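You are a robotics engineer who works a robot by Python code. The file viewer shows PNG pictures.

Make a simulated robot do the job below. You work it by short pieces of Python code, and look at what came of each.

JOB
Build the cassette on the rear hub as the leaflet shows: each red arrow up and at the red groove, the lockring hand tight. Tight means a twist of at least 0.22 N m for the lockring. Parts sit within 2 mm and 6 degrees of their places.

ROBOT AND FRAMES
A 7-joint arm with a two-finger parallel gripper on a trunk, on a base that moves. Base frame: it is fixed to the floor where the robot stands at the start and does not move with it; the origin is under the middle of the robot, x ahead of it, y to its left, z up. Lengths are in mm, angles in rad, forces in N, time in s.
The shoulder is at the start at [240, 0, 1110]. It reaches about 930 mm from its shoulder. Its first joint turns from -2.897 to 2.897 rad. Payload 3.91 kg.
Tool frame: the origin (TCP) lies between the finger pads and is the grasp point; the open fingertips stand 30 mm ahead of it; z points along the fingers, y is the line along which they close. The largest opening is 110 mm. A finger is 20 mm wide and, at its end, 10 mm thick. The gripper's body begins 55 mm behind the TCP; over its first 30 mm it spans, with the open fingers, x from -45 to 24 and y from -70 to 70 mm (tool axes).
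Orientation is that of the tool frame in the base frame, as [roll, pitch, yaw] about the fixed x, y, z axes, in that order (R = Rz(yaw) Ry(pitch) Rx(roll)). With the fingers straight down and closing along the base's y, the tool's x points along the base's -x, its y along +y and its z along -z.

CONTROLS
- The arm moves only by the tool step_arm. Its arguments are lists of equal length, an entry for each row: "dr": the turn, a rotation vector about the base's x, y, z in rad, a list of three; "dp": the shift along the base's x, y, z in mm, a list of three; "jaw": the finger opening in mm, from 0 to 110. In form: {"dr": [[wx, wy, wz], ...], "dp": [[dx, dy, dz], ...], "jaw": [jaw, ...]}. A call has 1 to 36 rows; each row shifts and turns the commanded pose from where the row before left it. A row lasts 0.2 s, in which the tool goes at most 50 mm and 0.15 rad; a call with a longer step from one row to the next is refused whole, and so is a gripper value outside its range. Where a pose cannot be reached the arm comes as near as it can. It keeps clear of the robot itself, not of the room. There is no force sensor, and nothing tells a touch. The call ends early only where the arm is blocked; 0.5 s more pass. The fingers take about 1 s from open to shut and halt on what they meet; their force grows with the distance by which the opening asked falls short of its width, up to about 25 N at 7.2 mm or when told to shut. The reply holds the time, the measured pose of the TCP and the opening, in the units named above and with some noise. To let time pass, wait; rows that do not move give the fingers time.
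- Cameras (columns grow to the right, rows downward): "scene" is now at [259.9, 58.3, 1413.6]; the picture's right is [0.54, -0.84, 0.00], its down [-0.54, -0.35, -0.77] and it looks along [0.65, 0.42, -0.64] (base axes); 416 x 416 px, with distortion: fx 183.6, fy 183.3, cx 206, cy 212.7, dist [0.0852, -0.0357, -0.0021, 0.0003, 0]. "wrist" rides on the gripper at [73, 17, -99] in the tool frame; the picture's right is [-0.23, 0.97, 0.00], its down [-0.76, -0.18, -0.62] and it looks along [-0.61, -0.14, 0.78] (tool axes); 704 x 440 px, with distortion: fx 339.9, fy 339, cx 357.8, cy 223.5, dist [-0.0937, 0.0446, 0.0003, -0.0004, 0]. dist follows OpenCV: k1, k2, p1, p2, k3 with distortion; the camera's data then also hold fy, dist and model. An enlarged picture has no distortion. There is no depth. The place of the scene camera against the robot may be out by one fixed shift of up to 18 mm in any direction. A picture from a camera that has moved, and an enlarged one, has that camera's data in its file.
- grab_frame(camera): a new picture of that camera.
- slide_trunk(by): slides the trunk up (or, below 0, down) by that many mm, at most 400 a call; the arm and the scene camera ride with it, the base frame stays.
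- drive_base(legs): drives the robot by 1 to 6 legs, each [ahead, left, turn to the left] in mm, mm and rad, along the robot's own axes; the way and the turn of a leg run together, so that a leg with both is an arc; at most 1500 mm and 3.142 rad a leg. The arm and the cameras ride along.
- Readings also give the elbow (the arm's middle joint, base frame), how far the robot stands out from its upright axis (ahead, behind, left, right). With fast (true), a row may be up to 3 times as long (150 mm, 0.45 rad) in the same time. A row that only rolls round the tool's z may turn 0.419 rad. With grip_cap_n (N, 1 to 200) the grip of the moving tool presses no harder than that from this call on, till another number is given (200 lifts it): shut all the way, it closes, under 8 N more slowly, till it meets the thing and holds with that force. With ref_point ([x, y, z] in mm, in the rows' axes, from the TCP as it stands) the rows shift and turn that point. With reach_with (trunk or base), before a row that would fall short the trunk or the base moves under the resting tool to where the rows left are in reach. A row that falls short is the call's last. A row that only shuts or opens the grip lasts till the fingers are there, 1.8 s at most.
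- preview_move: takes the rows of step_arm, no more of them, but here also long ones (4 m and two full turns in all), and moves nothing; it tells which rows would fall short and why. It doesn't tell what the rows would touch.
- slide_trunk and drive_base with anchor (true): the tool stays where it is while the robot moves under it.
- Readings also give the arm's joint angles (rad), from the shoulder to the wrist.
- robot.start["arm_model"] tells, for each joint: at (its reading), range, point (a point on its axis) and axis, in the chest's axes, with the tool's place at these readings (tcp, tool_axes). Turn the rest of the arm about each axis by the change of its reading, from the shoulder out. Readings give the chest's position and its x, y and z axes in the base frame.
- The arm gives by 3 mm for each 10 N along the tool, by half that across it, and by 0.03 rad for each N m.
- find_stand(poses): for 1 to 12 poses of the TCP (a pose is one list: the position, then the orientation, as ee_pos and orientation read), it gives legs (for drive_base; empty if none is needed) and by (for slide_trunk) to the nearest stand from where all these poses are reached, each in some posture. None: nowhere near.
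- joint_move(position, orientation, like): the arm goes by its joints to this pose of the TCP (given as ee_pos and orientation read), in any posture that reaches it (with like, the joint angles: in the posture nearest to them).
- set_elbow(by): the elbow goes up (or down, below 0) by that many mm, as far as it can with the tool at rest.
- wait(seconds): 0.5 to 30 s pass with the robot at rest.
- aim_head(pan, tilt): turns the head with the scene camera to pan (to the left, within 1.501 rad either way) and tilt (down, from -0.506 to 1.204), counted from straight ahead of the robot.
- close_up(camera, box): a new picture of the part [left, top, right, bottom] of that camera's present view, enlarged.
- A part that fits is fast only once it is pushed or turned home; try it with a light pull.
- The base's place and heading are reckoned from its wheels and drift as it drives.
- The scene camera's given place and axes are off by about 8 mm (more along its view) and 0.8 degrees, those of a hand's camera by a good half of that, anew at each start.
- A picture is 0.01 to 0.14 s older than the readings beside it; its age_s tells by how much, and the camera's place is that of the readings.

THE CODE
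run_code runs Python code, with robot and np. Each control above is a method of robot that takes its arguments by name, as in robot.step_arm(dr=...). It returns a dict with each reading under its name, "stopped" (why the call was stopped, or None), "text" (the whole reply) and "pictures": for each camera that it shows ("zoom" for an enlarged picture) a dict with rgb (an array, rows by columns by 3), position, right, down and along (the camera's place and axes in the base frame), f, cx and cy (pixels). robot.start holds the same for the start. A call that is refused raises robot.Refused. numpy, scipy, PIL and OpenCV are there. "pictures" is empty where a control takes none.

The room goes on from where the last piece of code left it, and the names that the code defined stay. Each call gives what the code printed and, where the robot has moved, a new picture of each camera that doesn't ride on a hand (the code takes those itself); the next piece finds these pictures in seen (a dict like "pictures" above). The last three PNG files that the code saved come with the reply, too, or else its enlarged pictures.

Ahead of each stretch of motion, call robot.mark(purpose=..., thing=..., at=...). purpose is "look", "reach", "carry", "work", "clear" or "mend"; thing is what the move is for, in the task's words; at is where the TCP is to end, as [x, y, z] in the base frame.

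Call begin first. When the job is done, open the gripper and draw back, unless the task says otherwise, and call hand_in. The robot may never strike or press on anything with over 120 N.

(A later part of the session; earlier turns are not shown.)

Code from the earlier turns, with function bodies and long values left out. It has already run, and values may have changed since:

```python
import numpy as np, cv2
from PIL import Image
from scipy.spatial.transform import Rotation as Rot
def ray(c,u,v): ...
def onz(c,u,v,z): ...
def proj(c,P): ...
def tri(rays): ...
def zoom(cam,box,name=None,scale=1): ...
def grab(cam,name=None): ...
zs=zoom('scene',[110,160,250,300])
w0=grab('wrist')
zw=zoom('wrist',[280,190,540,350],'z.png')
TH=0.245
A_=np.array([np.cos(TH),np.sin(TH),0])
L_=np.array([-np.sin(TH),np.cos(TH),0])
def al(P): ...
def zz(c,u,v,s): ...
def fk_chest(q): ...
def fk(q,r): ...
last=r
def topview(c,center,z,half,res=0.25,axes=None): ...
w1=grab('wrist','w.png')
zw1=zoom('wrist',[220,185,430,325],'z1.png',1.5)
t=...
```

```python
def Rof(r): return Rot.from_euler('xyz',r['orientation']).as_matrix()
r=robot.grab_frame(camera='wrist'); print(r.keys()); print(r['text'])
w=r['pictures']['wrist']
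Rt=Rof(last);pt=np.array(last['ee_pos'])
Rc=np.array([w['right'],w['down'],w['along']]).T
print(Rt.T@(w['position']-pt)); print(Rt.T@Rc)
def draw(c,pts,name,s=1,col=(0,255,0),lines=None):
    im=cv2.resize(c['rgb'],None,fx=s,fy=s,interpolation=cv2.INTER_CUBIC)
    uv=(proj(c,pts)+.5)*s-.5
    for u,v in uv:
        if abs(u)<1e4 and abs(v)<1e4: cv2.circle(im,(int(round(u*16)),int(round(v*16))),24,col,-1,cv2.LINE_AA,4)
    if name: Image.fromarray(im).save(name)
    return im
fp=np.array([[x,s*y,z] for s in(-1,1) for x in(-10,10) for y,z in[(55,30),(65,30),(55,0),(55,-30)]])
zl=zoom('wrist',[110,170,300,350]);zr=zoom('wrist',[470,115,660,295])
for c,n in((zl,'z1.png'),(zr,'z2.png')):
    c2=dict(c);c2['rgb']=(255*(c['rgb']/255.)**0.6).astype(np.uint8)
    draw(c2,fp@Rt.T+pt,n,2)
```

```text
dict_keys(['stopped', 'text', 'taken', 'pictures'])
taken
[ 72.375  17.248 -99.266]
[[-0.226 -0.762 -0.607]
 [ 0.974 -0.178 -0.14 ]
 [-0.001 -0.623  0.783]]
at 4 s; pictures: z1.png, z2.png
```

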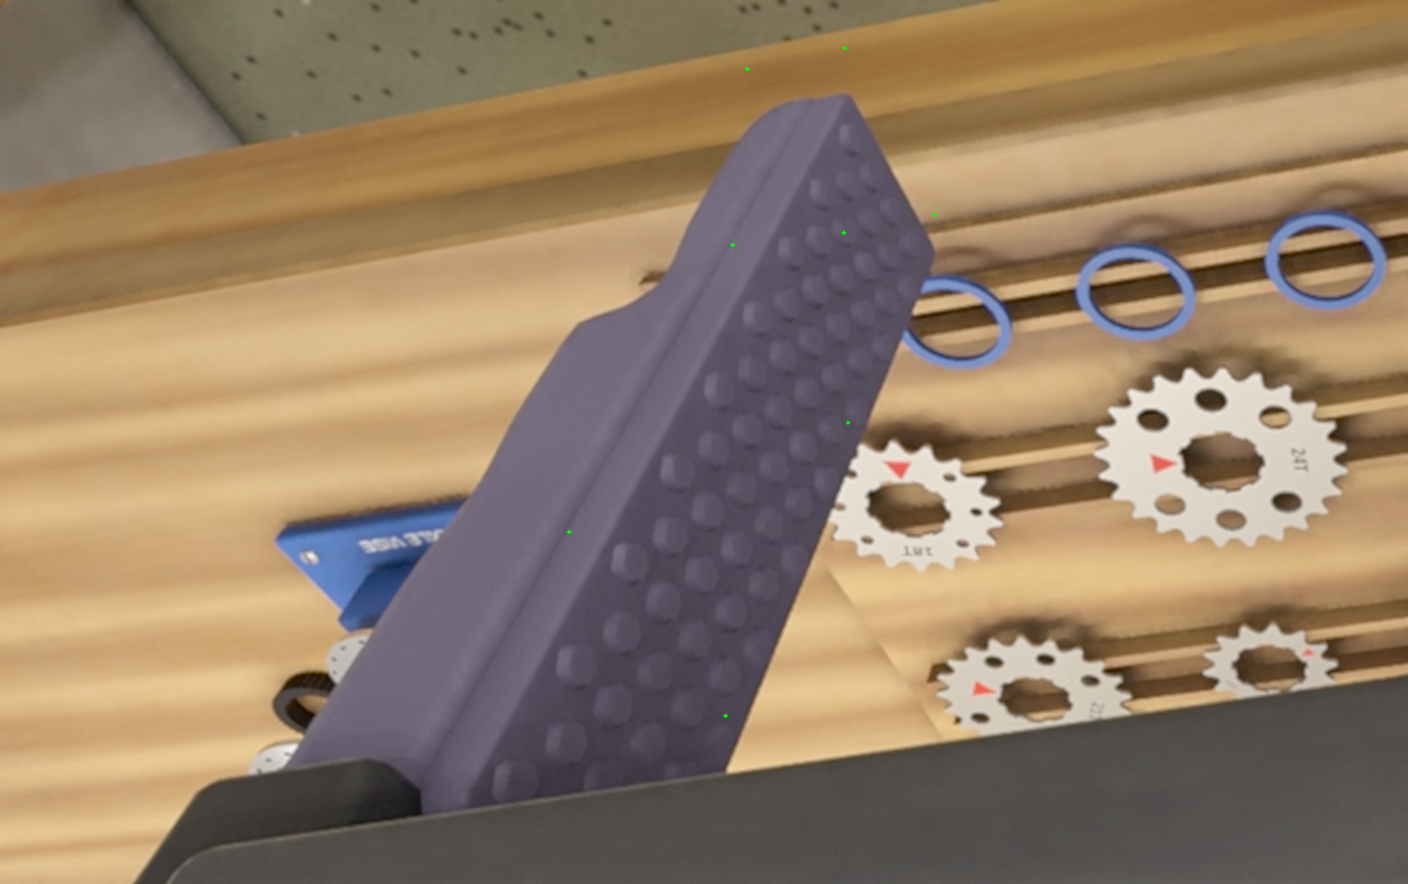

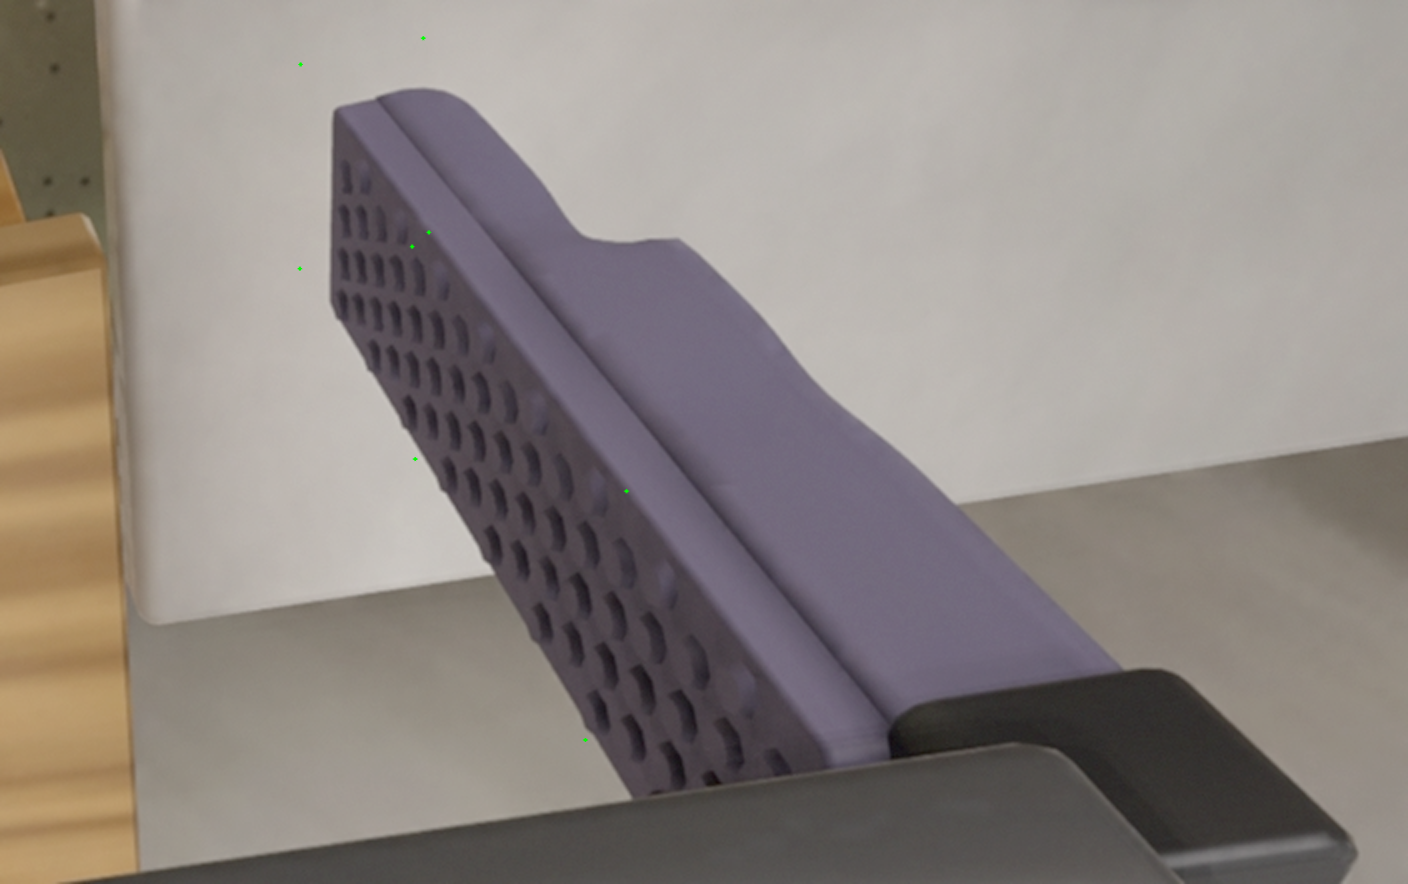

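```python
from scipy.interpolate import CubicSpline, PchipInterpolator
def Rdown(psi):
    "tool pointing down, tool x at azimuth psi"
    return np.array([[np.cos(psi),np.sin(psi),0],[np.sin(psi),-np.cos(psi),0],[0,0,-1.]])
def psi_of(R): return np.arctan2(R[1,0],R[0,0])
cmd=dict(p=np.array(last['ee_pos']),psi=psi_of(Rof(last))%(2*np.pi),jaw=110.,R=Rof(last))
LOG=[]
def plan(wps,v=42.,acc=14.,wmax=0.14,vend=None):
    "wps: list of (p,psi,jaw); smooth path through them"
    K=np.array([list(cmd['p'])+[cmd['psi'],cmd['jaw']]]+[list(p)+[ps,j] for p,ps,j in wps],float)
    wt=v/wmax if v>20 else 300.*v/42
    seg=np.maximum(np.maximum(np.linalg.norm(np.diff(K[:,:3],axis=0),axis=1),np.abs(np.diff(K[:,3]))*wt),1e-3)
    s=np.r_[0,np.cumsum(seg)]
    f=PchipInterpolator(s,K)
    ss=np.linspace(0,s[-1],2000);Y=f(ss)
    dl=np.maximum(np.maximum(np.linalg.norm(np.diff(Y[:,:3],axis=0),axis=1),np.abs(np.diff(Y[:,3]))*wt),1e-9)
    Ls=np.r_[0,np.cumsum(dl)];Lt=Ls[-1]
    n=1
    while True:
        k=np.arange(n)
        st=np.minimum(np.minimum((k+1)*acc,(n-k)*(acc if vend is None else vend)),v)
        if st.sum()>=Lt: break
        n+=1
    st*=Lt/st.sum()
    return f(np.interp(np.cumsum(st),Ls,ss))
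def rows_of(Y):
    p=cmd['p'].copy();R=cmd['R'];dp=[];dr=[];jw=[]
    for y in Y:
        Rn=Rdown(y[3])
        dp.append([float(a) for a in y[:3]-p]);dr.append([float(a) for a in Rot.from_matrix(Rn@R.T).as_rotvec()]);jw.append(float(np.clip(y[4],0,110)))
        p=y[:3].copy();R=Rn
    return dict(dp=dp,dr=dr,jaw=jw)
def run(Y,quiet=False,**kw):
    global last
    rows=rows_of(Y)
    r=robot.step_arm(**rows,**kw);last=r
    y=Y[-1];cmd.update(p=np.array(y[:3]),psi=float(y[3]),jaw=float(y[4]),R=Rdown(y[3]))
    e=np.array(r['ee_pos'])-cmd['p'];er=Rot.from_matrix(Rof(r)@cmd['R'].T).as_rotvec()
    LOG.append((dict(cmd),{k:v for k,v in r.items() if k!='pictures'}))
    print('rows',len(Y),'t',r['t'],'stopped',r['stopped'],'pos',r['ee_pos'],'err',e.round(1),er.round(4),'open',r['opening'],'q',r['joint angles'],'chest z',r['chest position'][2])
    return r
def go(wps,**kw):
    pk={k:kw.pop(k) for k in('v','acc','wmax','vend') if k in kw}
    return run(plan(wps,**pk),**kw)
def prev(wps,**kw):
    Y=plan(wps,**kw);print(len(Y),robot.preview_move(**rows_of(Y))['text'])
def mark(purpose,thing,at): robot.mark(purpose=purpose,thing=thing,at=[float(round(a,1)) for a in at])
c28=onz(zw1,782/1.5,545/1.5,877);print(c28,cmd)
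PSL=TH+np.pi/2
wp1=(np.array([590,628,1140.]),PSL+0.75,110)
wp2=(c28-30*L_+[0,0,150],PSL,110)
prev([wp1,wp2,(c28-30*L_+[0,0,22],PSL,110)])
mark('reach','28T sprocket',c28-30*L_+[0,0,22])
r=go([wp1]);print(r['pictures'].keys())
F={}
def frame(n,png='w.png'):
    F[n]=dict(full=grab('wrist',png),read={k:v for k,v in last.items() if k!='pictures'},cmd=dict(cmd),z=[]);return F[n]
frame('a1')
```

```text
[830.368 683.457 877.   ] {'p': array([ 330.2,  622.6, 1237. ]), 'psi': np.float64(3.401185307179586), 'jaw': 110.0, 'R': array([[-0.966, -0.257, -0.002],
       [-0.257,  0.966, -0.001],
       [ 0.002, -0.001, -1.   ]])}
19 every row is in reach
rows 9 t 5.9 stopped None pos [589.2, 626.5, 1140.9] err [-0.8 -1.5  0.9] [0.002 0.001 0.006] open 109.9 q [0.175, 1.885, -1.196, 1.798, -1.166, 1.841, -0.574] chest z 1110.6
dict_keys([])
at 6 s; pictures: scene, w.png
```

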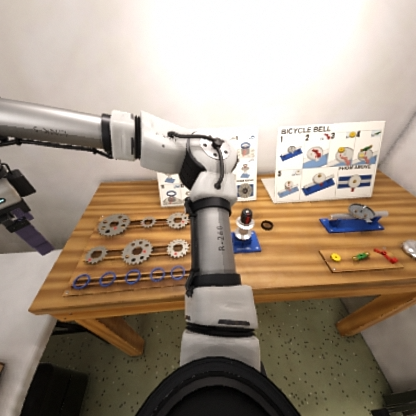

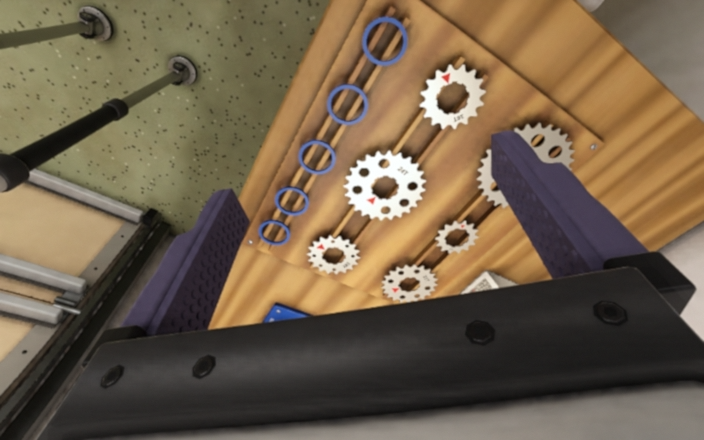

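```python
def zoom_at(P,rad,name=None,scale=1,cam='wrist',full=None):
    full=full or grab(cam)
    H,W=full['rgb'].shape[:2]
    a=np.linspace(0,2*np.pi,24)
    P=np.array(P,float)
    uv=proj(full,P+rad*np.c_[np.cos(a),np.sin(a),0*a])
    lo=uv.min(0);hi=uv.max(0);c=(lo+hi)/2
    h=max(hi[1]-lo[1],(hi[0]-lo[0])*H/W,H/6)/2;w=h*W/H
    box=[max(0,c[0]-w),max(0,c[1]-h),min(W,c[0]+w),min(H,c[1]+h)]
    if box[2]-box[0]<10 or box[3]-box[1]<10: return None
    return zoom(cam,box,name,scale)
w=F['a1']['full']
pix=dict(s16=(452,96),s24=(385,186),s18=(333,255),s21=(410,285),s14=(456,236),r1=(385,41),r2=(347,104),r3=(316,157),r4=(291,200),r5=(274,232))
P={k:onz(w,*v,877) for k,v in pix.items()}
P['s28']=onz(w,525,165,877)
RAD=dict(s28=59,s24=51.5,s21=45.5,s18=39.5,s16=35.5,s14=31.5,r1=22,r2=22,r3=22,r4=22,r5=22)
for k in P: print(k,P[k])
F['a1']['z']={k:zoom_at(P[k],RAD[k]+10,full=w) for k in P}
Z=F['a1']['z']
Image.fromarray(np.vstack([np.hstack([Z['s16']['rgb'],Z['s24']['rgb']]),np.hstack([Z['r2']['rgb'],Z['s14']['rgb']])])).save('z1.png')
```

```text
s16 [690.281 670.387 877.   ]
s24 [721.98 542.87 877.  ]
s18 [754.674 408.015 877.   ]
s21 [887.357 443.757 877.   ]
s14 [854.969 556.459 877.   ]
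r1 [600.293 657.029 877.   ]
r2 [616.706 585.644 877.   ]
r3 [633.807 513.777 877.   ]
r4 [650.266 443.724 877.   ]
r5 [666.121 383.665 877.   ]
s28 [822.379 684.127 877.   ]
at 6 s; pictures: z1.png
```

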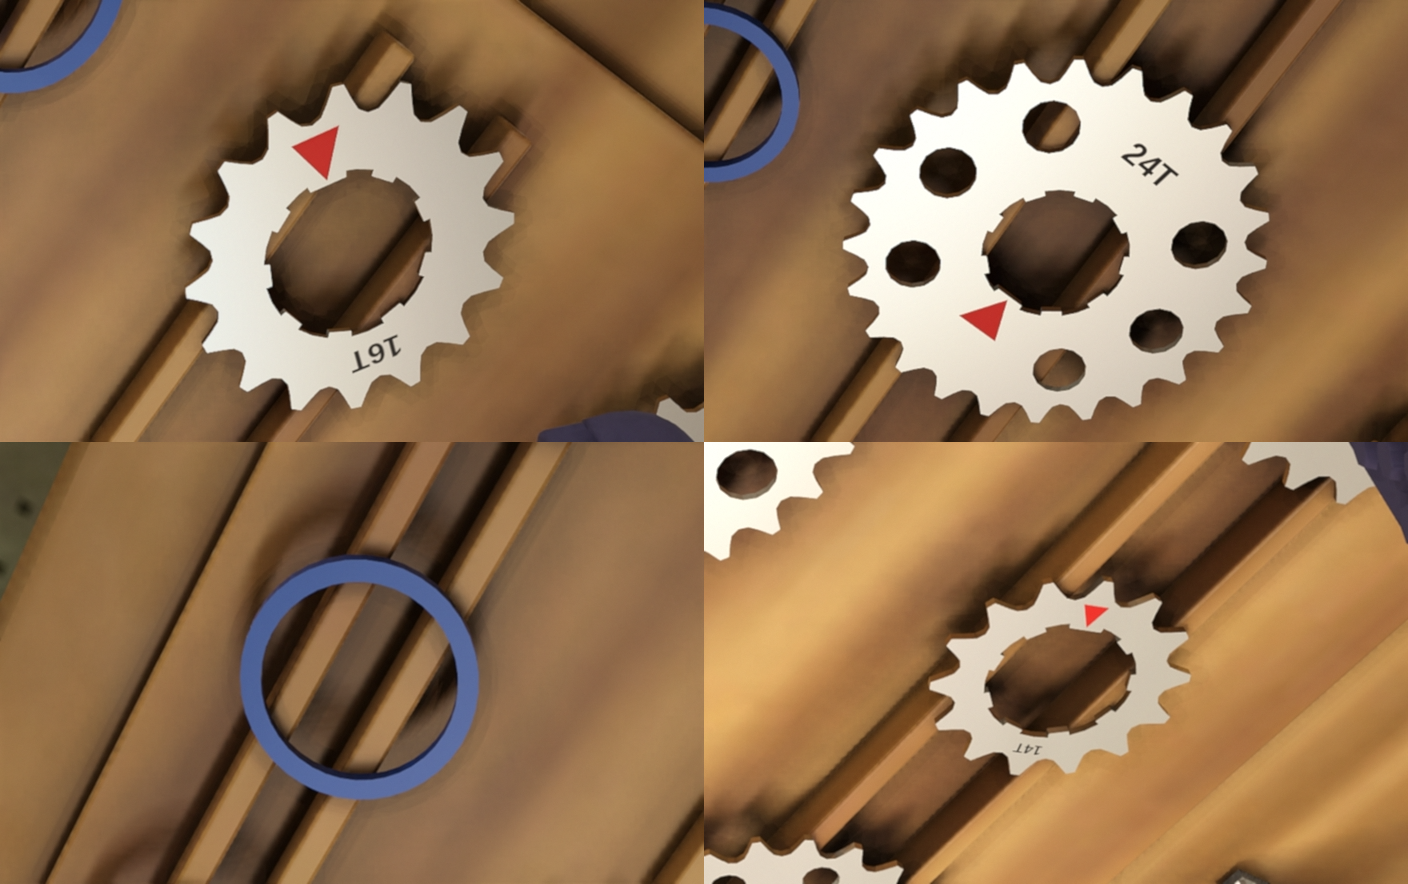

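```python
c28=np.array([825,684,877.])
mark('reach','28T sprocket',c28-30*L_+[0,0,22])
r=go([(c28-30*L_+[0,0,140],PSL,110)])
f=frame('a2');w=f['full']
f['z']={k:zoom_at(P[k],RAD[k]+12,full=w) for k in P}
print({k:(v is not None) for k,v in f['z'].items()})
Image.fromarray(f['z']['s28']['rgb']).save('z1.png')
```

```text
rows 9 t 8.3 stopped None pos [831.8, 654.6, 1017.8] err [-0.5 -0.3  0.8] [-0.002  0.003  0.001] open 109.9 q [0.143, 1.742, -1.508, 1.206, -1.429, 1.691, -0.48] chest z 1110.6
{'s16': True, 's24': True, 's18': True, 's21': True, 's14': True, 'r1': True, 'r2': True, 'r3': True, 'r4': True, 'r5': True, 's28': True}
at 8 s; pictures: scene, w.png, z1.png
```

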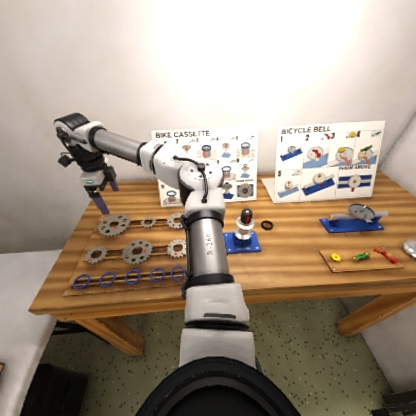

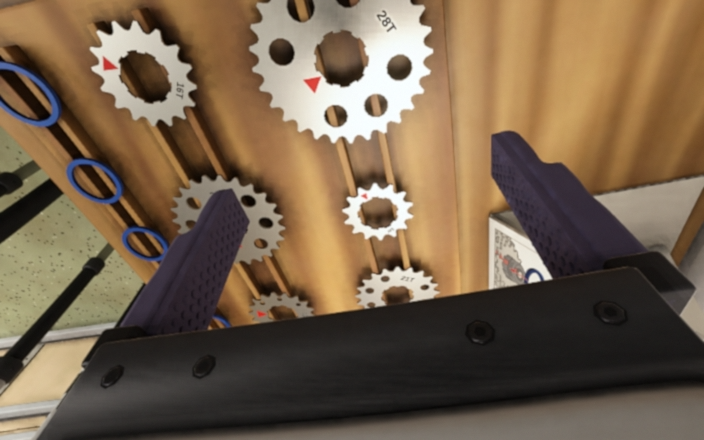

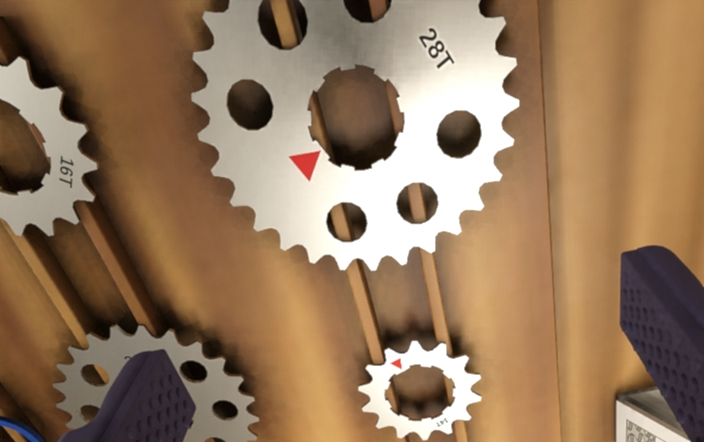

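```python
from scipy.optimize import least_squares
def rays(c,uv):
    uv=np.asarray(uv,float).reshape(-1,2)
    if c.get('dist') is not None:
        K=np.array([[c['f'],0,c['cx']],[0,c.get('fy',c['f']),c['cy']],[0,0,1.]])
        q=cv2.undistortPointsIter(uv.reshape(-1,1,2),K,np.array(c['dist'],float),None,None,(3,50,1e-9))[:,0]
    else: q=(uv-[c['cx'],c['cy']])/[c['f'],c.get('fy',c['f'])]
    return np.c_[q,np.ones(len(q))]
def Rcam(c):
    U,_,Vt=np.linalg.svd(np.array([c['right'],c['down'],c['along']],float).T);return U@Vt
def toplane(c,uv,z):
    d=rays(c,uv)@Rcam(c).T;o=np.array(c['position'],float)
    return o+d*((z-o[2])/d[:,2])[:,None]
def contours(score,minlen=30,up=2):
    s=cv2.resize(score.astype(np.float32),None,fx=up,fy=up,interpolation=cv2.INTER_LINEAR)
    m=(s>0).astype(np.uint8)
    cs,_=cv2.findContours(m,cv2.RETR_LIST,cv2.CHAIN_APPROX_NONE)
    cs=[c[:,0] for c in cs if len(c)>minlen*up]
    if not cs: return np.zeros((0,2))
    p=np.vstack(cs);H,W=m.shape
    p=p[(p[:,0]>2)&(p[:,1]>2)&(p[:,0]<W-3)&(p[:,1]<H-3)]
    gy,gx=np.gradient(s);g=np.c_[gx[p[:,1],p[:,0]],gy[p[:,1],p[:,0]]];v=s[p[:,1],p[:,0]]
    d=-g*(v/np.maximum((g*g).sum(1),1e-9))[:,None];n=np.linalg.norm(d,axis=1);d*=np.minimum(1,1/np.maximum(n,1e-9))[:,None]
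    return (p+d+.5)/up-.5
def steel_score(rgb):
    im=cv2.GaussianBlur(rgb.astype(np.float32),(0,0),0.7);R,G,B=im[...,0],im[...,1],im[...,2]
    m=((B>0.72*R)&(G>85)&(B<1.12*G)).astype(np.float32)
    mi=cv2.erode(m,np.ones((5,5)));mo=1-cv2.dilate(m,np.ones((5,5)))
    def nb(w): return cv2.GaussianBlur(B*w,(0,0),3)/np.maximum(cv2.GaussianBlur(w,(0,0),3),1e-6)
    hi,lo=nb(mi),nb(mo)
    band=(mi==0)&(mo==0)&(hi>lo+25)
    s=np.where(m>0,.5,-.5)
    s[band]=((B-(hi+lo)/2)/np.maximum(hi-lo,1))[band]
    return s
def red_pts(c):
    im=c['rgb'].astype(float);R,G,B=im[...,0],im[...,1],im[...,2]
    m=(R>110)&(G<0.5*R)&(B<0.55*R)&(np.abs(G-B)<0.13*R)
    m=cv2.morphologyEx(m.astype(np.uint8),cv2.MORPH_OPEN,np.ones((3,3)))
    v,u=np.nonzero(m);return np.c_[u,v]
def tooth(ph,co): return sum(co[k]*np.cos(k*ph) for k in range(len(co)))
def fit_spr(c,P0,N,show=None,tol=7):
    uv=contours(steel_score(c['rgb']));z=P0[2]
    X=toplane(c,uv,z)[:,:2];R0=12.7/2/np.sin(np.pi/N)-1.0
    cen=np.array(P0[:2],float)
    for t in (tol+6,tol,5.5,5):
        r=np.linalg.norm(X-cen,axis=1);k=np.abs(r-R0)<t
        s=least_squares(lambda x:np.linalg.norm(X[k]-x[:2],axis=1)-x[2],[*cen,R0],loss='soft_l1',f_scale=3);cen=s.x[:2];R0=s.x[2]
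    Y=X[k];th=np.arctan2(*(Y-cen).T[::-1]);r=np.linalg.norm(Y-cen,axis=1)
    ph=np.angle(np.sum((r-R0)*np.exp(1j*N*th)))/N
    def res(x):
        d=Y-x[:2];return np.linalg.norm(d,axis=1)-tooth(N*(np.arctan2(d[:,1],d[:,0])-x[2]),x[3:])
    s=least_squares(res,[*cen,ph,R0,3,0,0,0,0,0],loss='cauchy',f_scale=0.6)
    s=least_squares(res,s.x,loss='cauchy',f_scale=0.2);x=s.x;e=res(x)
    out=dict(c=np.array([x[0],x[1],z]),ph=x[2],rm=x[3],tip=tooth(0,x[3:]),root=tooth(np.pi,x[3:]),inl=float(np.mean(np.abs(e)<0.4)),n=len(Y),co=x[3:],uv=uv[k][np.abs(e)<0.5])
    rp=red_pts(c)
    if len(rp):
        Q=toplane(c,rp,z)[:,:2]-x[:2];rr=np.linalg.norm(Q,axis=1);Q=Q[(rr>17)&(rr<min(33,out['root']))]
        if len(Q)>10: out['arrow']=np.arctan2(*Q.mean(0)[::-1])%(2*np.pi);out['arr_r']=np.linalg.norm(Q.mean(0))
    if show is not None:
        a=np.linspace(0,2*np.pi,N*10);r=tooth(N*(a-x[2]),x[3:])
        out['im']=draw(c,np.c_[x[0]+r*np.cos(a),x[1]+r*np.sin(a),z+0*a],None,1)
    return out
def pr(o): return {k:(np.round(v,3) if k not in('n',) else v) for k,v in o.items() if k not in('co','uv','im')}
P['s28']=c28
ims=[]
for fn,ks in (('a1',['s16','s24','s18','s21','s14','s28']),('a2',['s28','s16','s14','s24','s21'])):
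    F[fn]['fit']={}
    for k in ks:
        o=fit_spr(F[fn]['z'][k],P[k],int(k[1:]),show=1);F[fn]['fit'][k]=o;ims.append(cv2.resize(o['im'],(469,293),interpolation=cv2.INTER_AREA))
        print(fn,k,o['c'],'ph %.4f rm %.2f tip %.2f root %.2f inl %.2f'%(o['ph'],o['rm'],o['tip'],o['root'],o['inl']),o.get('arrow'))
ims.append(ims[0]*0)
Image.fromarray(np.vstack([np.hstack(ims[i:i+3]) for i in range(0,12,3)])).save('z1.png')
```

```text
a1 s16 [692.777 669.127 877.   ] ph -0.1768 rm 31.89 tip 35.23 root 29.29 inl 0.96 2.7675698329596985
a1 s24 [723.922 540.651 877.   ] ph -0.0683 rm 48.35 tip 51.67 root 45.75 inl 1.00 4.776918030589709
a1 s18 [756.304 407.139 877.   ] ph -0.0252 rm 36.04 tip 39.37 root 33.46 inl 0.93 3.1138154982513253
a1 s21 [885.915 443.358 877.   ] ph -0.1371 rm 42.28 tip 45.59 root 39.71 inl 0.95 4.429119045746914
a1 s14 [858.713 555.378 877.   ] ph -0.0869 rm 27.85 tip 31.20 root 25.27 inl 0.97 2.1579361221634055
a1 s28 [828.164 680.926 877.   ] ph 0.1134 rm 56.56 tip 59.86 root 53.97 inl 0.92 None
a2 s28 [822.763 677.588 877.   ] ph -0.1115 rm 57.03 tip 60.34 root 54.43 inl 0.99 3.8103931718097757
a2 s16 [686.546 665.614 877.   ] ph -0.1769 rm 32.14 tip 35.49 root 29.52 inl 0.96 2.7688124432850447
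a2 s14 [853.582 550.866 877.   ] ph -0.0866 rm 28.05 tip 31.44 root 25.43 inl 0.97 2.1571193025444018
a2 s24 [717.869 536.037 877.   ] ph -0.0686 rm 48.66 tip 52.01 root 46.05 inl 0.94 4.928671851581594
a2 s21 [880.887 438.076 877.   ] ph -0.1371 rm 42.48 tip 45.87 root 39.87 inl 0.89 None
at 8 s; pictures: z1.png
```

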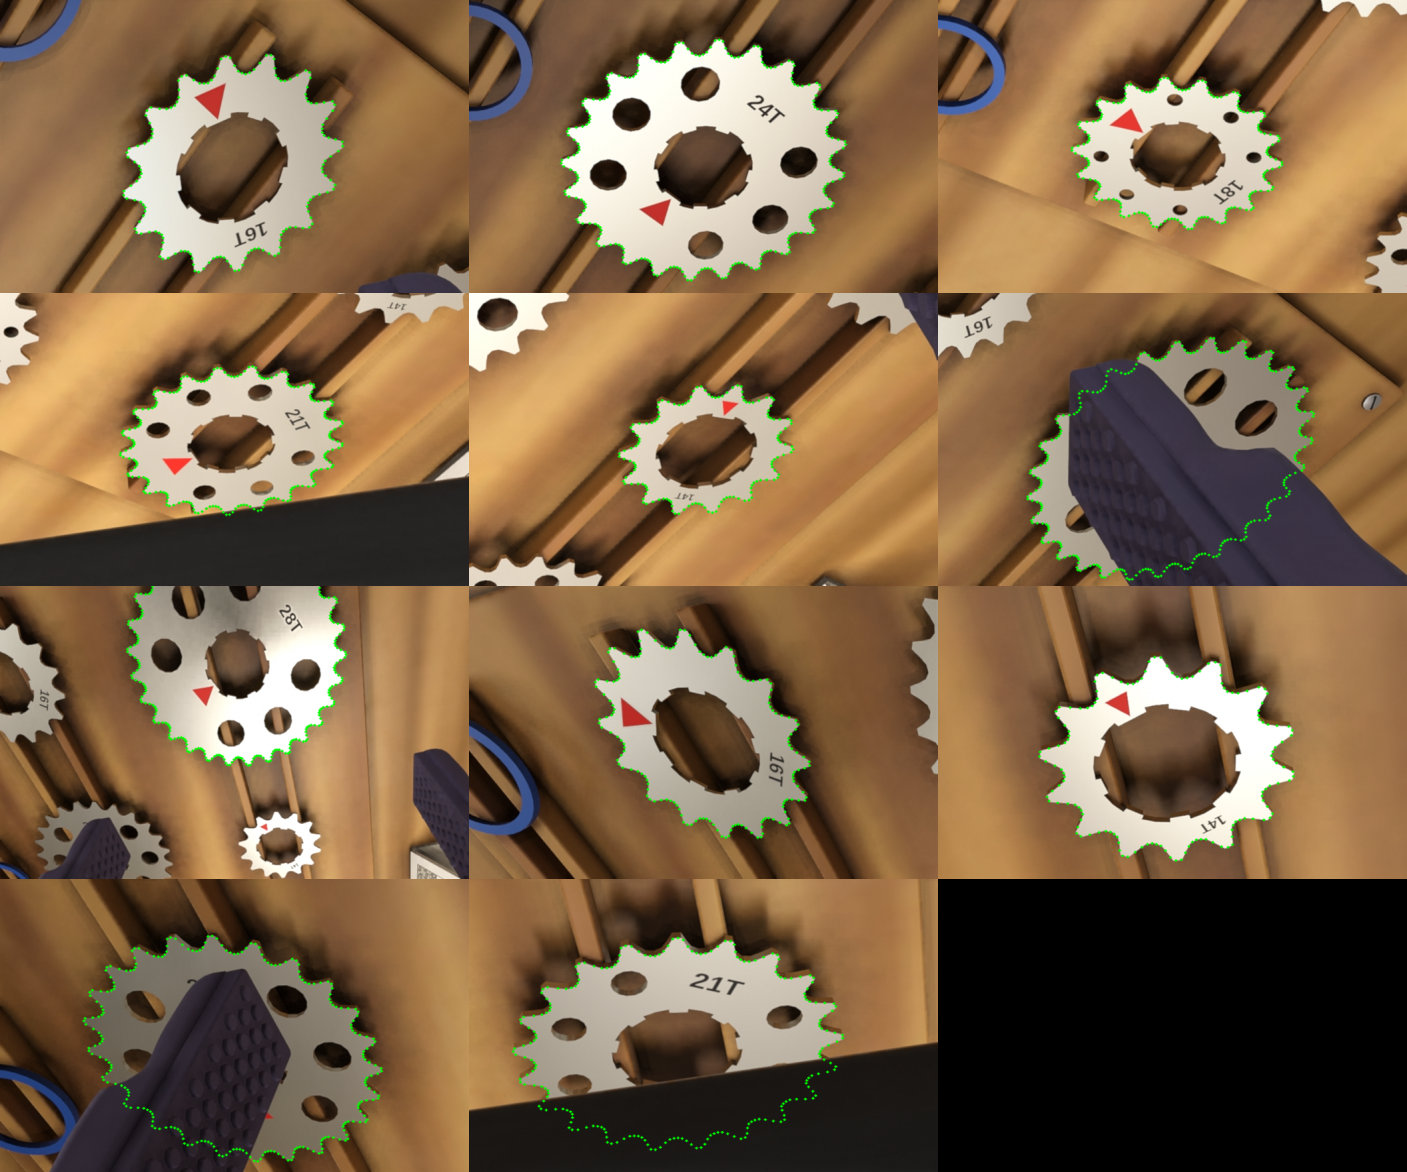

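```python
ms=[]
for fn in F:
    w=F[fn]['full'];rd=F[fn]['read'];Rt=Rof(rd);pt=np.array(rd['ee_pos'])
    ms.append((Rt.T@(w['position']-pt),Rot.from_matrix(Rt.T@Rcam(w)).as_rotvec()));print(ms[-1])
    print([tuple(z['position']) for z in list(F[fn]['z'].values())[:3]])
w=robot.start['pictures']['wrist'];Rt=Rof(robot.start);ms.append((Rt.T@(w['position']-robot.start['ee_pos']),Rot.from_matrix(Rt.T@Rcam(w)).as_rotvec()));print(ms[-1])
# fingertip corners, 6x
tips={}
ims=[]
for n,(u,v) in dict(L=(236,202),R=(497,145)).items():
    z=zoom('wrist',[u-59,v-37,u+59,v+37]);tips[n]=z
    im=(255*(z['rgb']/255.)**0.55).astype(np.uint8)
    ims.append(cv2.resize(im[60:380,190:510],None,fx=2,fy=2,interpolation=cv2.INTER_CUBIC))
Image.fromarray(np.hstack(ims)).save('z1.png')
```

```text
(array([ 72.907,  19.4  , -98.043]), array([-0.48 , -0.603,  1.724]))
[(np.float64(538.4), np.float64(682.0), np.float64(1239.1)), (np.float64(538.4), np.float64(682.0), np.float64(1239.1)), (np.float64(538.4), np.float64(682.0), np.float64(1239.1))]
(array([ 72.492,  19.744, -98.544]), array([-0.478, -0.601,  1.725]))
[(np.float64(833.6), np.float64(729.9), np.float64(1116.2)), (np.float64(833.6), np.float64(729.9), np.float64(1116.2)), (np.float64(833.6), np.float64(729.9), np.float64(1116.2))]
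(array([ 72.457,  16.629, -99.637]), array([-0.478, -0.602,  1.725]))
at 8 s; pictures: z1.png
```

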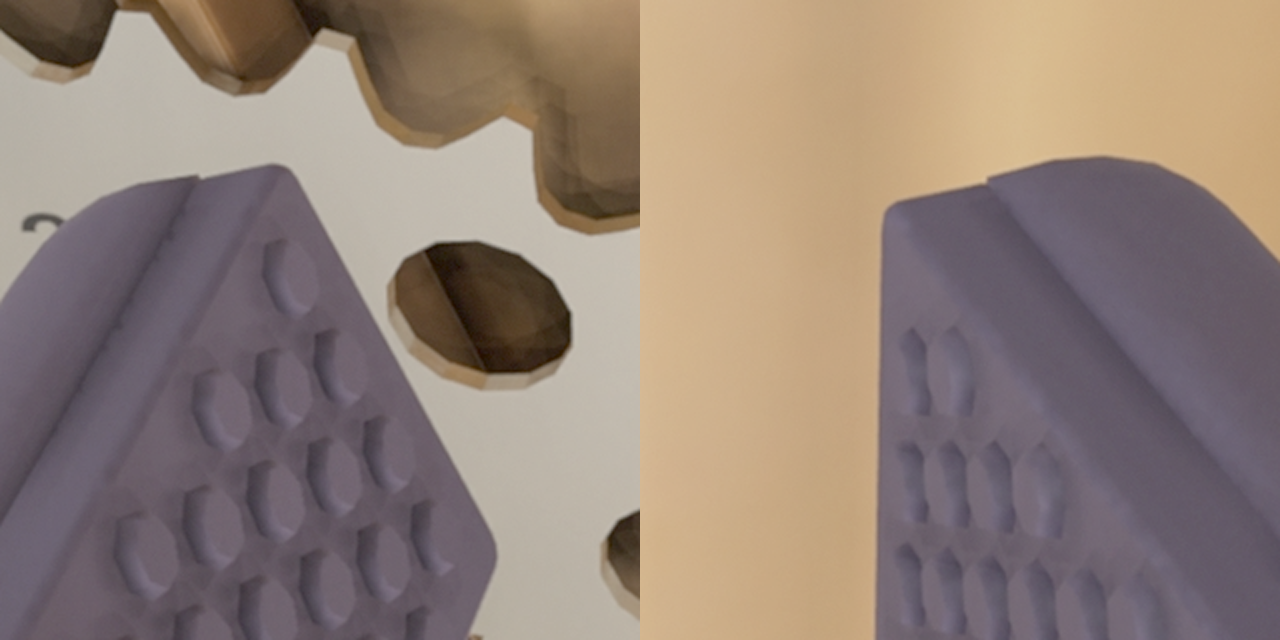

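```python
print(last['text'])
for i in range(2):
    r=robot.wait(seconds=0.5);print(r['t'],r['ee_pos'],r['orientation'],r['joint angles'],r['chest position'],r['robot x, y, heading'])
    w=grab('wrist');Rt=Rof(r);print(w['position'],Rt.T@(w['position']-r['ee_pos']),Rot.from_matrix(Rt.T@Rcam(w)).as_rotvec())
print(cmd, fk(r['joint angles'],r)[0])
print(np.abs(w['rgb'].astype(float)-F['a2']['full']['rgb']).mean())
```

```text
t: 8.3
ee_pos: [831.8, 654.6, 1017.8]
orientation: [-3.138, 0.001, 1.817]
opening: 109.9
joint angles: [0.143, 1.742, -1.508, 1.206, -1.429, 1.691, -0.48]
elbow: [717.5, 316.6, 1176.4]
joints allow a turn about the tool's z of: [3.491, -2.443]
trunk travel left (down, up): [-625.0, 57.0]
robot x, y, heading: [135.9, 179.4, 0.256]
stands out: [865.0, 340.0, 383.0, 340.0]
chest position: [271.3, 214.8, 1110.6]
chest axes: [[0.9668, 0.2555, 0.0001], [-0.2555, 0.9668, 0.0], [-0.0001, 0.0, 1.0]]
head pan, tilt: [-0.098, 0.798]
8.8 [831.8, 654.4, 1018.0] [-3.139, 0.001, 1.817] [0.143, 1.742, -1.508, 1.208, -1.429, 1.691, -0.48] [271.4, 214.8, 1110.6] [135.9, 179.4, 0.256]
[ 833.4  729.7 1116.5] [ 72.541  19.649 -98.624] [-0.478 -0.6    1.725]
9.3 [831.8, 654.4, 1018.1] [-3.139, 0.001, 1.817] [0.143, 1.742, -1.506, 1.208, -1.429, 1.691, -0.48] [271.4, 214.8, 1110.5] [135.9, 179.4, 0.256]
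[ 833.4  729.7 1116.5] [ 72.541  19.649 -98.524] [-0.478 -0.6    1.724]
{'p': array([ 832.277,  654.896, 1017.   ]), 'psi': 1.8157963267948967, 'jaw': 110.0, 'R': array([[-0.243,  0.97 ,  0.   ],
       [ 0.97 ,  0.243,  0.   ],
       [ 0.   ,  0.   , -1.   ]])} [ 831.854  655.433 1017.111]
5.364195936639119
at 9 s; pictures: scene
```

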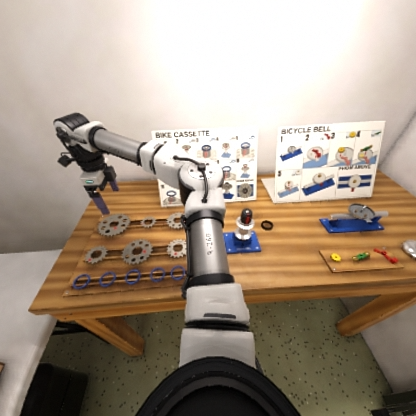

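```python
F['a0']=dict(full=w1,read=dict(ee_pos=[330.2,622.6,1237.0],orientation=[-3.141,-0.002,-2.882]),z={},fit={})
for k in ['s16','s24','s18','s28','s14','s21']:
    o=fit_spr(zw1,P[k]+[4,0,0],int(k[1:]));F['a0']['z'][k]=zw1;F['a0']['fit'][k]=o;print(k,o['c'],o['rm'],o['inl'],o['ph'])
ARW={}
for k in ['s16','s24','s18','s28','s14','s21']:
    o=F['a2' if k=='s28' else 'a1']['fit'][k];N=int(k[1:]);st=2*np.pi/N
    ARW[k]=o['ph']+(np.round((o['arrow']-o['ph'])/st-.5)+.5)*st
print(ARW)
def vpts(fn,k):
    o=F[fn]['fit'][k];N=int(k[1:]);st=2*np.pi/N;c=F[fn]['z'][k]
    a=o['ph']+(np.round((ARW[k]-o['ph'])/st-.5)+.5)*st+np.arange(4)*np.pi/2
    X=o['c']+o['rm']*np.c_[np.cos(a),np.sin(a),0*a]
    d=(X-c['position'])@Rcam(c);return d/d[:,2:]
MP=np.array([72.5,17.,-99.4]);MR=Rot.from_rotvec([-0.4783,-0.6015,1.7247]).as_matrix()
tipobs=[(rays(tips['L'],[190+286.5/2-.25,60+160/2-.25])[0],(10,-55,30)),(rays(tips['L'],[190+500.5/2-.25,60+550/2-.25])[0],(-10,-55,30)),
        (rays(tips['R'],[190+243/2-.25,60+204/2-.25])[0],(10,55,30)),(rays(zr,[331/2-.25,304/2-.25])[0],(-10,55,30))]
KS=['s28','s24','s21','s18','s16','s14']
def toolpose(fn,hyp):
    w=F[fn]['full'];rd=F[fn]['read']
    if hyp=='read': return np.array(rd['ee_pos']),Rof(rd)
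    R=Rcam(w)@MR.T;return np.array(w['position'])-R@MP,R
def BA(fns,hyp,usetips=True,sp=0.3,sr=0.0007,verbose=True):
    obs=[(i,KS.index(k),vpts(fn,k),F[fn]['fit'][k]['inl']) for i,fn in enumerate(fns) for k in F[fn]['fit'] if k in KS]
    tp=[toolpose(fn,hyp) for fn in fns]
    def un(x): return x[:3],x[3:6],x[6],x[7:25].reshape(6,3),x[25],x[26],x[27:30],x[30:].reshape(-1,6)
    def res(x):
        mp,mr,z,S,sc,off,fg,dF=un(x);Rm=Rot.from_rotvec(mr).as_matrix()@MR;pm=MP+mp;out=[]
        for i,j,v,inl in obs:
            R=Rot.from_rotvec(dF[i,3:]).as_matrix()@tp[i][1];p=tp[i][0]+dF[i,:3]
            a=S[j,2]+np.arange(4)*np.pi/2;rm=sc*6.35/np.sin(np.pi/int(KS[j][1:]))+off
            X=np.c_[S[j,0]+rm*np.cos(a),S[j,1]+rm*np.sin(a),z+0*a]
            d=(X-p-R@pm)@(R@Rm);out.append(((d/d[:,2:]-v)[:,:2]/0.0004).ravel())
        if usetips:
            for v,X in tipobs:
                X=np.array(X,float)+[np.sign(X[0])*fg[0],np.sign(X[1])*fg[1],fg[2]]
                d=(X-pm)@Rm;out.append((d/d[2]-v)[:2]/0.001)
        out+=[mp/5,mr/0.008,fg/0.4,dF[:,:3].ravel()/sp,dF[:,3:].ravel()/sr,[(sc-1)/0.02]]
        return np.concatenate(out)
    x0=np.r_[np.zeros(6),883,np.array([[P[k][0],P[k][1],ARW[k]] for k in KS]).ravel(),1,-1,np.zeros(3),np.zeros(6*len(fns))]
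    s=least_squares(res,x0,x_scale='jac');mp,mr,z,S,sc,off,fg,dF=un(s.x)
    sd=np.sqrt(np.diag(np.linalg.inv(s.jac.T@s.jac)))
    if verbose: print(hyp,'cost %.1f'%s.cost,'mp',mp,sd[:3],'mr',mr*1e3,sd[3:6]*1e3,'z %.2f %.2f'%(z,sd[6]),'sc %.4f off %.2f'%(sc,off),'fg',fg);print(S[0],dF[:,:3].round(2).tolist(),(dF[:,3:]*1e3).round(2).tolist())
    return dict(mp=mp,mr=mr,z=z,S=S,sc=sc,off=off,fg=fg,dF=dF)
for h in('read','cam'):
    for ut in(False,True): BA(['a0','a1','a2'],h,ut)
```

```text
s16 [695.74  671.347 877.   ] 32.09401420998955 0.8913907284768212 -0.17689275168259116
s24 [726.754 543.215 877.   ] 48.441339097640636 0.9132841328413284 -0.06831234398495141
s18 [758.884 410.197 877.   ] 36.21730410592295 0.7985185185185185 -0.02514118774723341
s28 [830.815 683.088 877.   ] 56.72670820465517 0.9042089985486212 0.11198801107916727
s14 [861.164 557.977 877.   ] 28.16601480093389 0.582089552238806 -0.08524916509486812
s21 [888.005 446.648 877.   ] 42.41600986143195 0.7686832740213523 -0.13360865977263886
{'s16': np.float64(2.7683946775977404), 's24': np.float64(4.775011823172586), 's18': np.float64(2.941872194352255), 's28': np.float64(3.815495145832524), 's14': np.float64(2.381524080935126), 's21': np.float64(4.500463117006233)}
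read cost 15.1 mp [ 1.687 -0.212  0.093] [1.19  1.156 4.998] mr [0.828 0.952 0.153] [0.636 0.644 3.33 ] z 883.96 5.03 sc 1.0014 off -1.24 fg [0. 0. 0.]
[819.515 679.844   3.815] [[0.03, -0.05, 0.05], [-0.02, 0.11, 0.0], [-0.01, -0.06, -0.05]] [[-0.02, -0.0, 0.22], [0.06, -0.31, 0.07], [0.17, 0.24, -0.3]]
read cost 16.6 mp [ 1.508 -0.602  4.663] [0.466 0.147 0.841] mr [ 0.894  1.061 -0.385] [0.61  0.607 1.003] z 879.64 0.75 sc 1.0005 off -1.24 fg [-0.411  0.251 -0.029]
[819.192 679.628   3.816] [[0.01, -0.1, 0.01], [-0.0, 0.14, -0.01], [-0.01, -0.05, -0.0]] [[-0.05, 0.08, 0.16], [0.09, -0.33, 0.09], [0.1, 0.2, -0.32]]
cam cost 15.5 mp [ 0.332 -1.484 -0.094] [1.192 1.158 4.999] mr [0.552 1.484 2.114] [0.636 0.644 3.336] z 883.25 5.04 sc 1.0017 off -1.25 fg [-0. -0. -0.]
[821.229 679.266   3.813] [[-0.04, 0.09, -0.13], [0.01, -0.2, 0.05], [0.03, 0.11, 0.08]] [[0.15, 0.31, 0.01], [0.0, 0.09, 0.17], [-0.36, 0.1, -0.2]]
cam cost 19.2 mp [ 1.361 -0.531  4.849] [0.466 0.147 0.841] mr [0.845 1.184 0.984] [0.61  0.606 1.001] z 877.47 0.75 sc 1.0046 off -1.25 fg [-0.426  0.168 -0.032]
[821.772 680.537   3.814] [[0.02, 0.05, -0.02], [0.05, -0.41, 0.12], [-0.07, 0.36, -0.1]] [[0.15, 0.12, -0.15], [-0.02, -0.01, -0.0], [-0.05, -0.02, -0.26]]
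at 9 s; pictures: none, as the robot has not moved
```

```python
B=BA(['a0','a1','a2'],'read',True,verbose=False)
CP=MP+B['mp'];CR=Rot.from_rotvec(B['mr']).as_matrix()@MR
ZS=B['z']
for j,k in enumerate(KS): P[k]=np.array([*B['S'][j,:2],ZS]);ARW[k]=B['S'][j,2];print(k,P[k],ARW[k])
def fix(c,rd=None):
    rd=rd or last
    R=Rof(rd);p=np.array(rd['ee_pos']);c=dict(c);Rc=R@CR
    c.update(position=p+R@CP,right=Rc[:,0],down=Rc[:,1],along=Rc[:,2]);return c
def intool(c):
    "camera in a frame fixed to the hand: origin TCP, axes as Rdown(0) would have them (z up)"
    c=dict(c);R=Rdown(0);Rc=R@CR
    c.update(position=R@CP,right=Rc[:,0],down=Rc[:,1],along=Rc[:,2]);return c
ca0=fix(zw1,F['a0']['read']);ca1=fix(F['a1']['z']['s28'],F['a1']['read'])
print('tray screw',tri([ray(fix(F['a1']['full'],F['a1']['read']),250.5,242),ray(fix(zw,dict(ee_pos=robot.start['ee_pos'],orientation=robot.start['orientation'])),258.5,160.5)]))
ims=[]
for fn in('a1','a2'):
    c=fix(F[fn]['z']['s16'],F[fn]['read']);ims.append(topview(c,P['s16'],ZS,65,0.2))
Image.fromarray(np.hstack(ims)).save('z1.png')
z=zoom('wrist',[250,0,440,150],'z2.png',2);o=fit_spr(fix(z),P['s28'],28);print(pr(o))
a=np.radians(np.arange(10,34,1.));r=tooth(28*a,o['co']);print(np.c_[np.degrees(a),r*np.sin(a),r*np.cos(a)])
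```

```text
s28 [819.192 679.628 879.642] 3.815574521553844
s24 [717.069 541.855 879.642] 4.77514012176566
s21 [875.688 446.738 879.642] 4.501257108272898
s18 [748.794 410.96  879.642] 2.9424231761875124
s16 [686.536 667.963 879.642] 2.768393127569691
s14 [849.152 556.405 879.642] 2.382083818406764
tray screw (array([652.369, 334.322, 864.902]), [0.9, 0.9])
{'c': array([819.061, 679.883, 879.642]), 'ph': np.float64(-0.111), 'rm': np.float64(55.341), 'tip': np.float64(58.6), 'root': np.float64(52.794), 'inl': np.float64(1.0), 'n': 2839, 'arrow': np.float64(3.812), 'arr_r': np.float64(24.258)}
[[10.     9.603 54.459]
 [11.    10.893 56.042]
 [12.    12.172 57.264]
 [13.    13.183 57.101]
 [14.    14.109 56.587]
 [15.    14.624 54.577]
 [16.    15.133 52.777]
 [17.    15.684 51.298]
 [18.    16.436 50.583]
 [19.    17.201 49.955]
 [20.    18.125 49.798]
 [21.    19.099 49.755]
 [22.    20.278 50.19 ]
 [23.    21.688 51.094]
 [24.    23.341 52.424]
 [25.    24.763 53.105]
 [26.    25.694 52.68 ]
 [27.    26.396 51.804]
 [28.    26.396 49.644]
 [29.    26.523 47.849]
 [30.    26.76  46.35 ]
 [31.    27.374 45.558]
 [32.    27.982 44.78 ]
 [33.    28.894 44.493]]
at 9 s; pictures: z1.png, z2.png
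```

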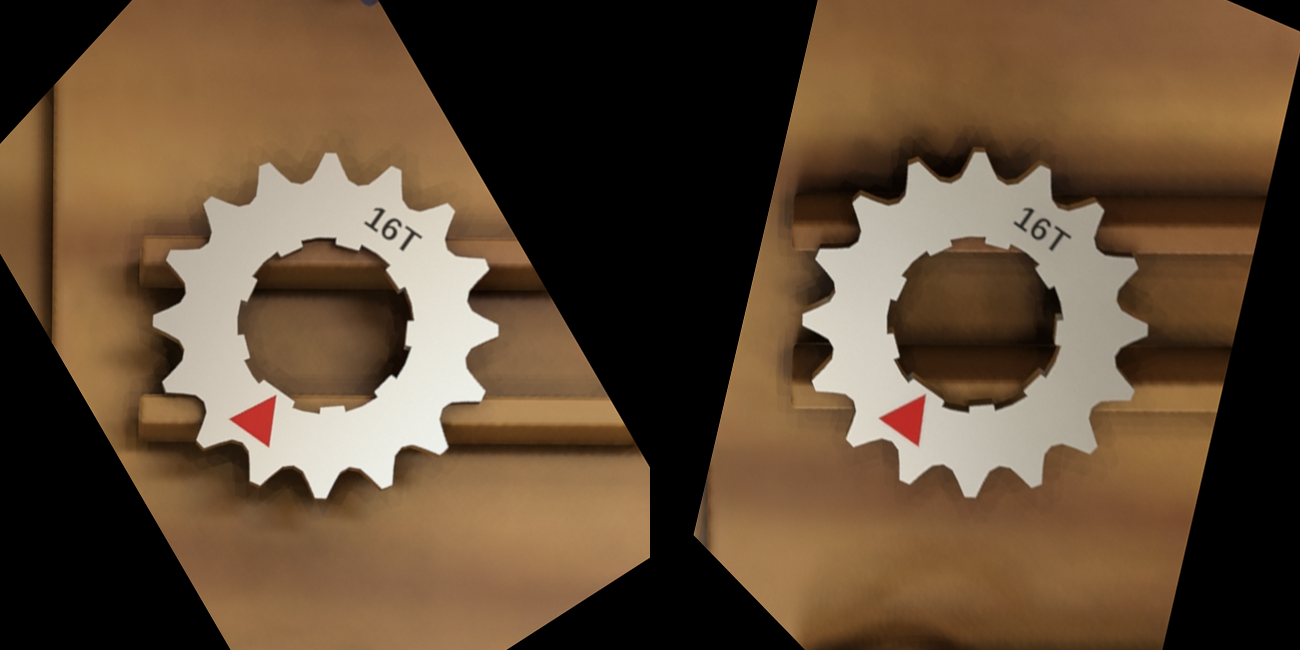

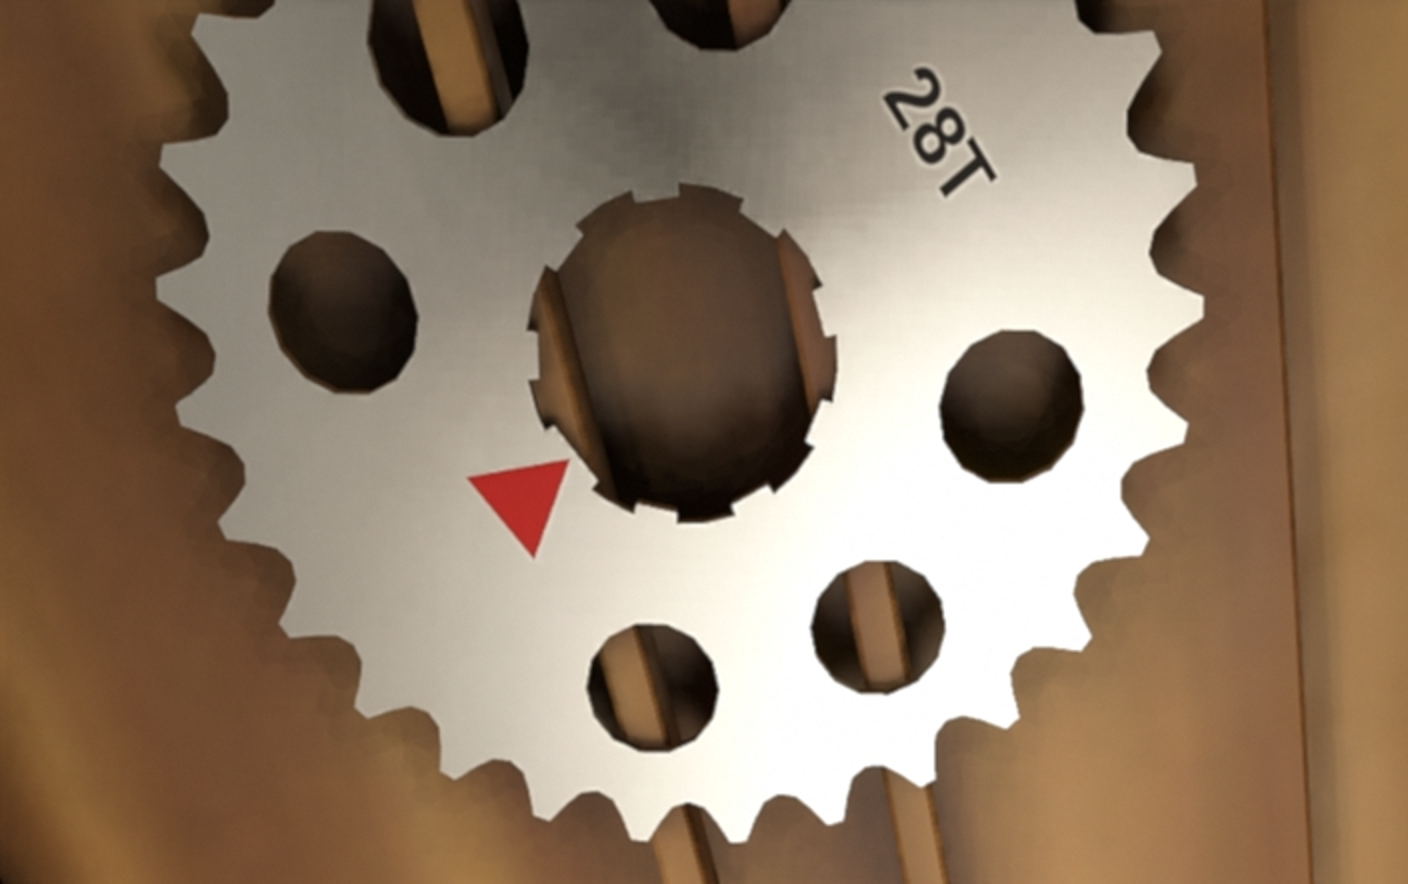

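```python
def u_(a): return np.array([np.cos(a),np.sin(a),0.])
Zv=np.array([0,0,1.])
psi28=ARW['s28']-8.5*2*np.pi/28;print(psi28)
g=P['s28']-32*u_(psi28)+Zv*(30-5.5)
mark('reach','28T sprocket',g)
r=go([(g+Zv*14+[0.5,0.4,-1],psi28,110)],v=36,acc=12,vend=8)
f=frame('a3')
f['z']={k:zoom_at(P[k],RAD[k]+8,full=fix(f['full'])) for k in ('s28','s14')}
o=fit_spr(fix(f['z']['s28']),P['s28'],28,show=1);print(pr(o));Image.fromarray(o['im']).save('z1.png')
print('in tool',Rof(last).T@(o['c']-last['ee_pos']))
```

```text
1.9081789818743264
Traceback (most recent call last):
  File "code22", line 7, in <module>
    r=go([(g+Zv*14+[0.5,0.4,-1],psi28,110)],v=36,acc=12,vend=8)
  File "code14", line 45, in go
    return run(plan(wps,**pk),**kw)
               ~~~~^^^^^^^^^^
  File "code14", line 25, in plan
    st*=Lt/st.sum()
numpy._core._exceptions._UFuncOutputCastingError: Cannot cast ufunc 'multiply' output from dtype('float64') to dtype('int64') with casting rule 'same_kind'
at 9 s; pictures: none, as the robot has not moved
```

```python
_plan=plan
def plan(wps,**kw): return _plan(wps,**{k:float(v) for k,v in kw.items()})
r=go([(g+Zv*14+[0.5,0.4,-1],psi28,110)],v=36,acc=12,vend=8)
f=frame('a3')
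f['z']={k:zoom_at(P[k],RAD[k]+8,full=fix(f['full'])) for k in ('s28','s14')}
o=fit_spr(fix(f['z']['s28']),P['s28'],28,show=1);print(pr(o));Image.fromarray(o['im']).save('z1.png')
print('in tool',Rof(last).T@(o['c']-last['ee_pos']))
```

```text
rows 6 t 10.9 stopped None pos [830.0, 650.7, 916.0] err [-0.3  0.9 -1.1] [-0.003  0.003 -0.003] open 109.9 q [0.176, 1.614, -1.6, 1.286, -1.518, 1.559, -0.538] chest z 1110.6
{'c': array([819.917, 681.108, 879.642]), 'ph': np.float64(-0.112), 'rm': np.float64(54.863), 'tip': np.float64(58.041), 'root': np.float64(52.367), 'inl': np.float64(1.0), 'n': 1779, 'arrow': np.float64(3.811), 'arr_r': np.float64(24.001)}
in tool [32.105  0.579 36.292]
at 11 s; pictures: scene, w.png, z1.png
```

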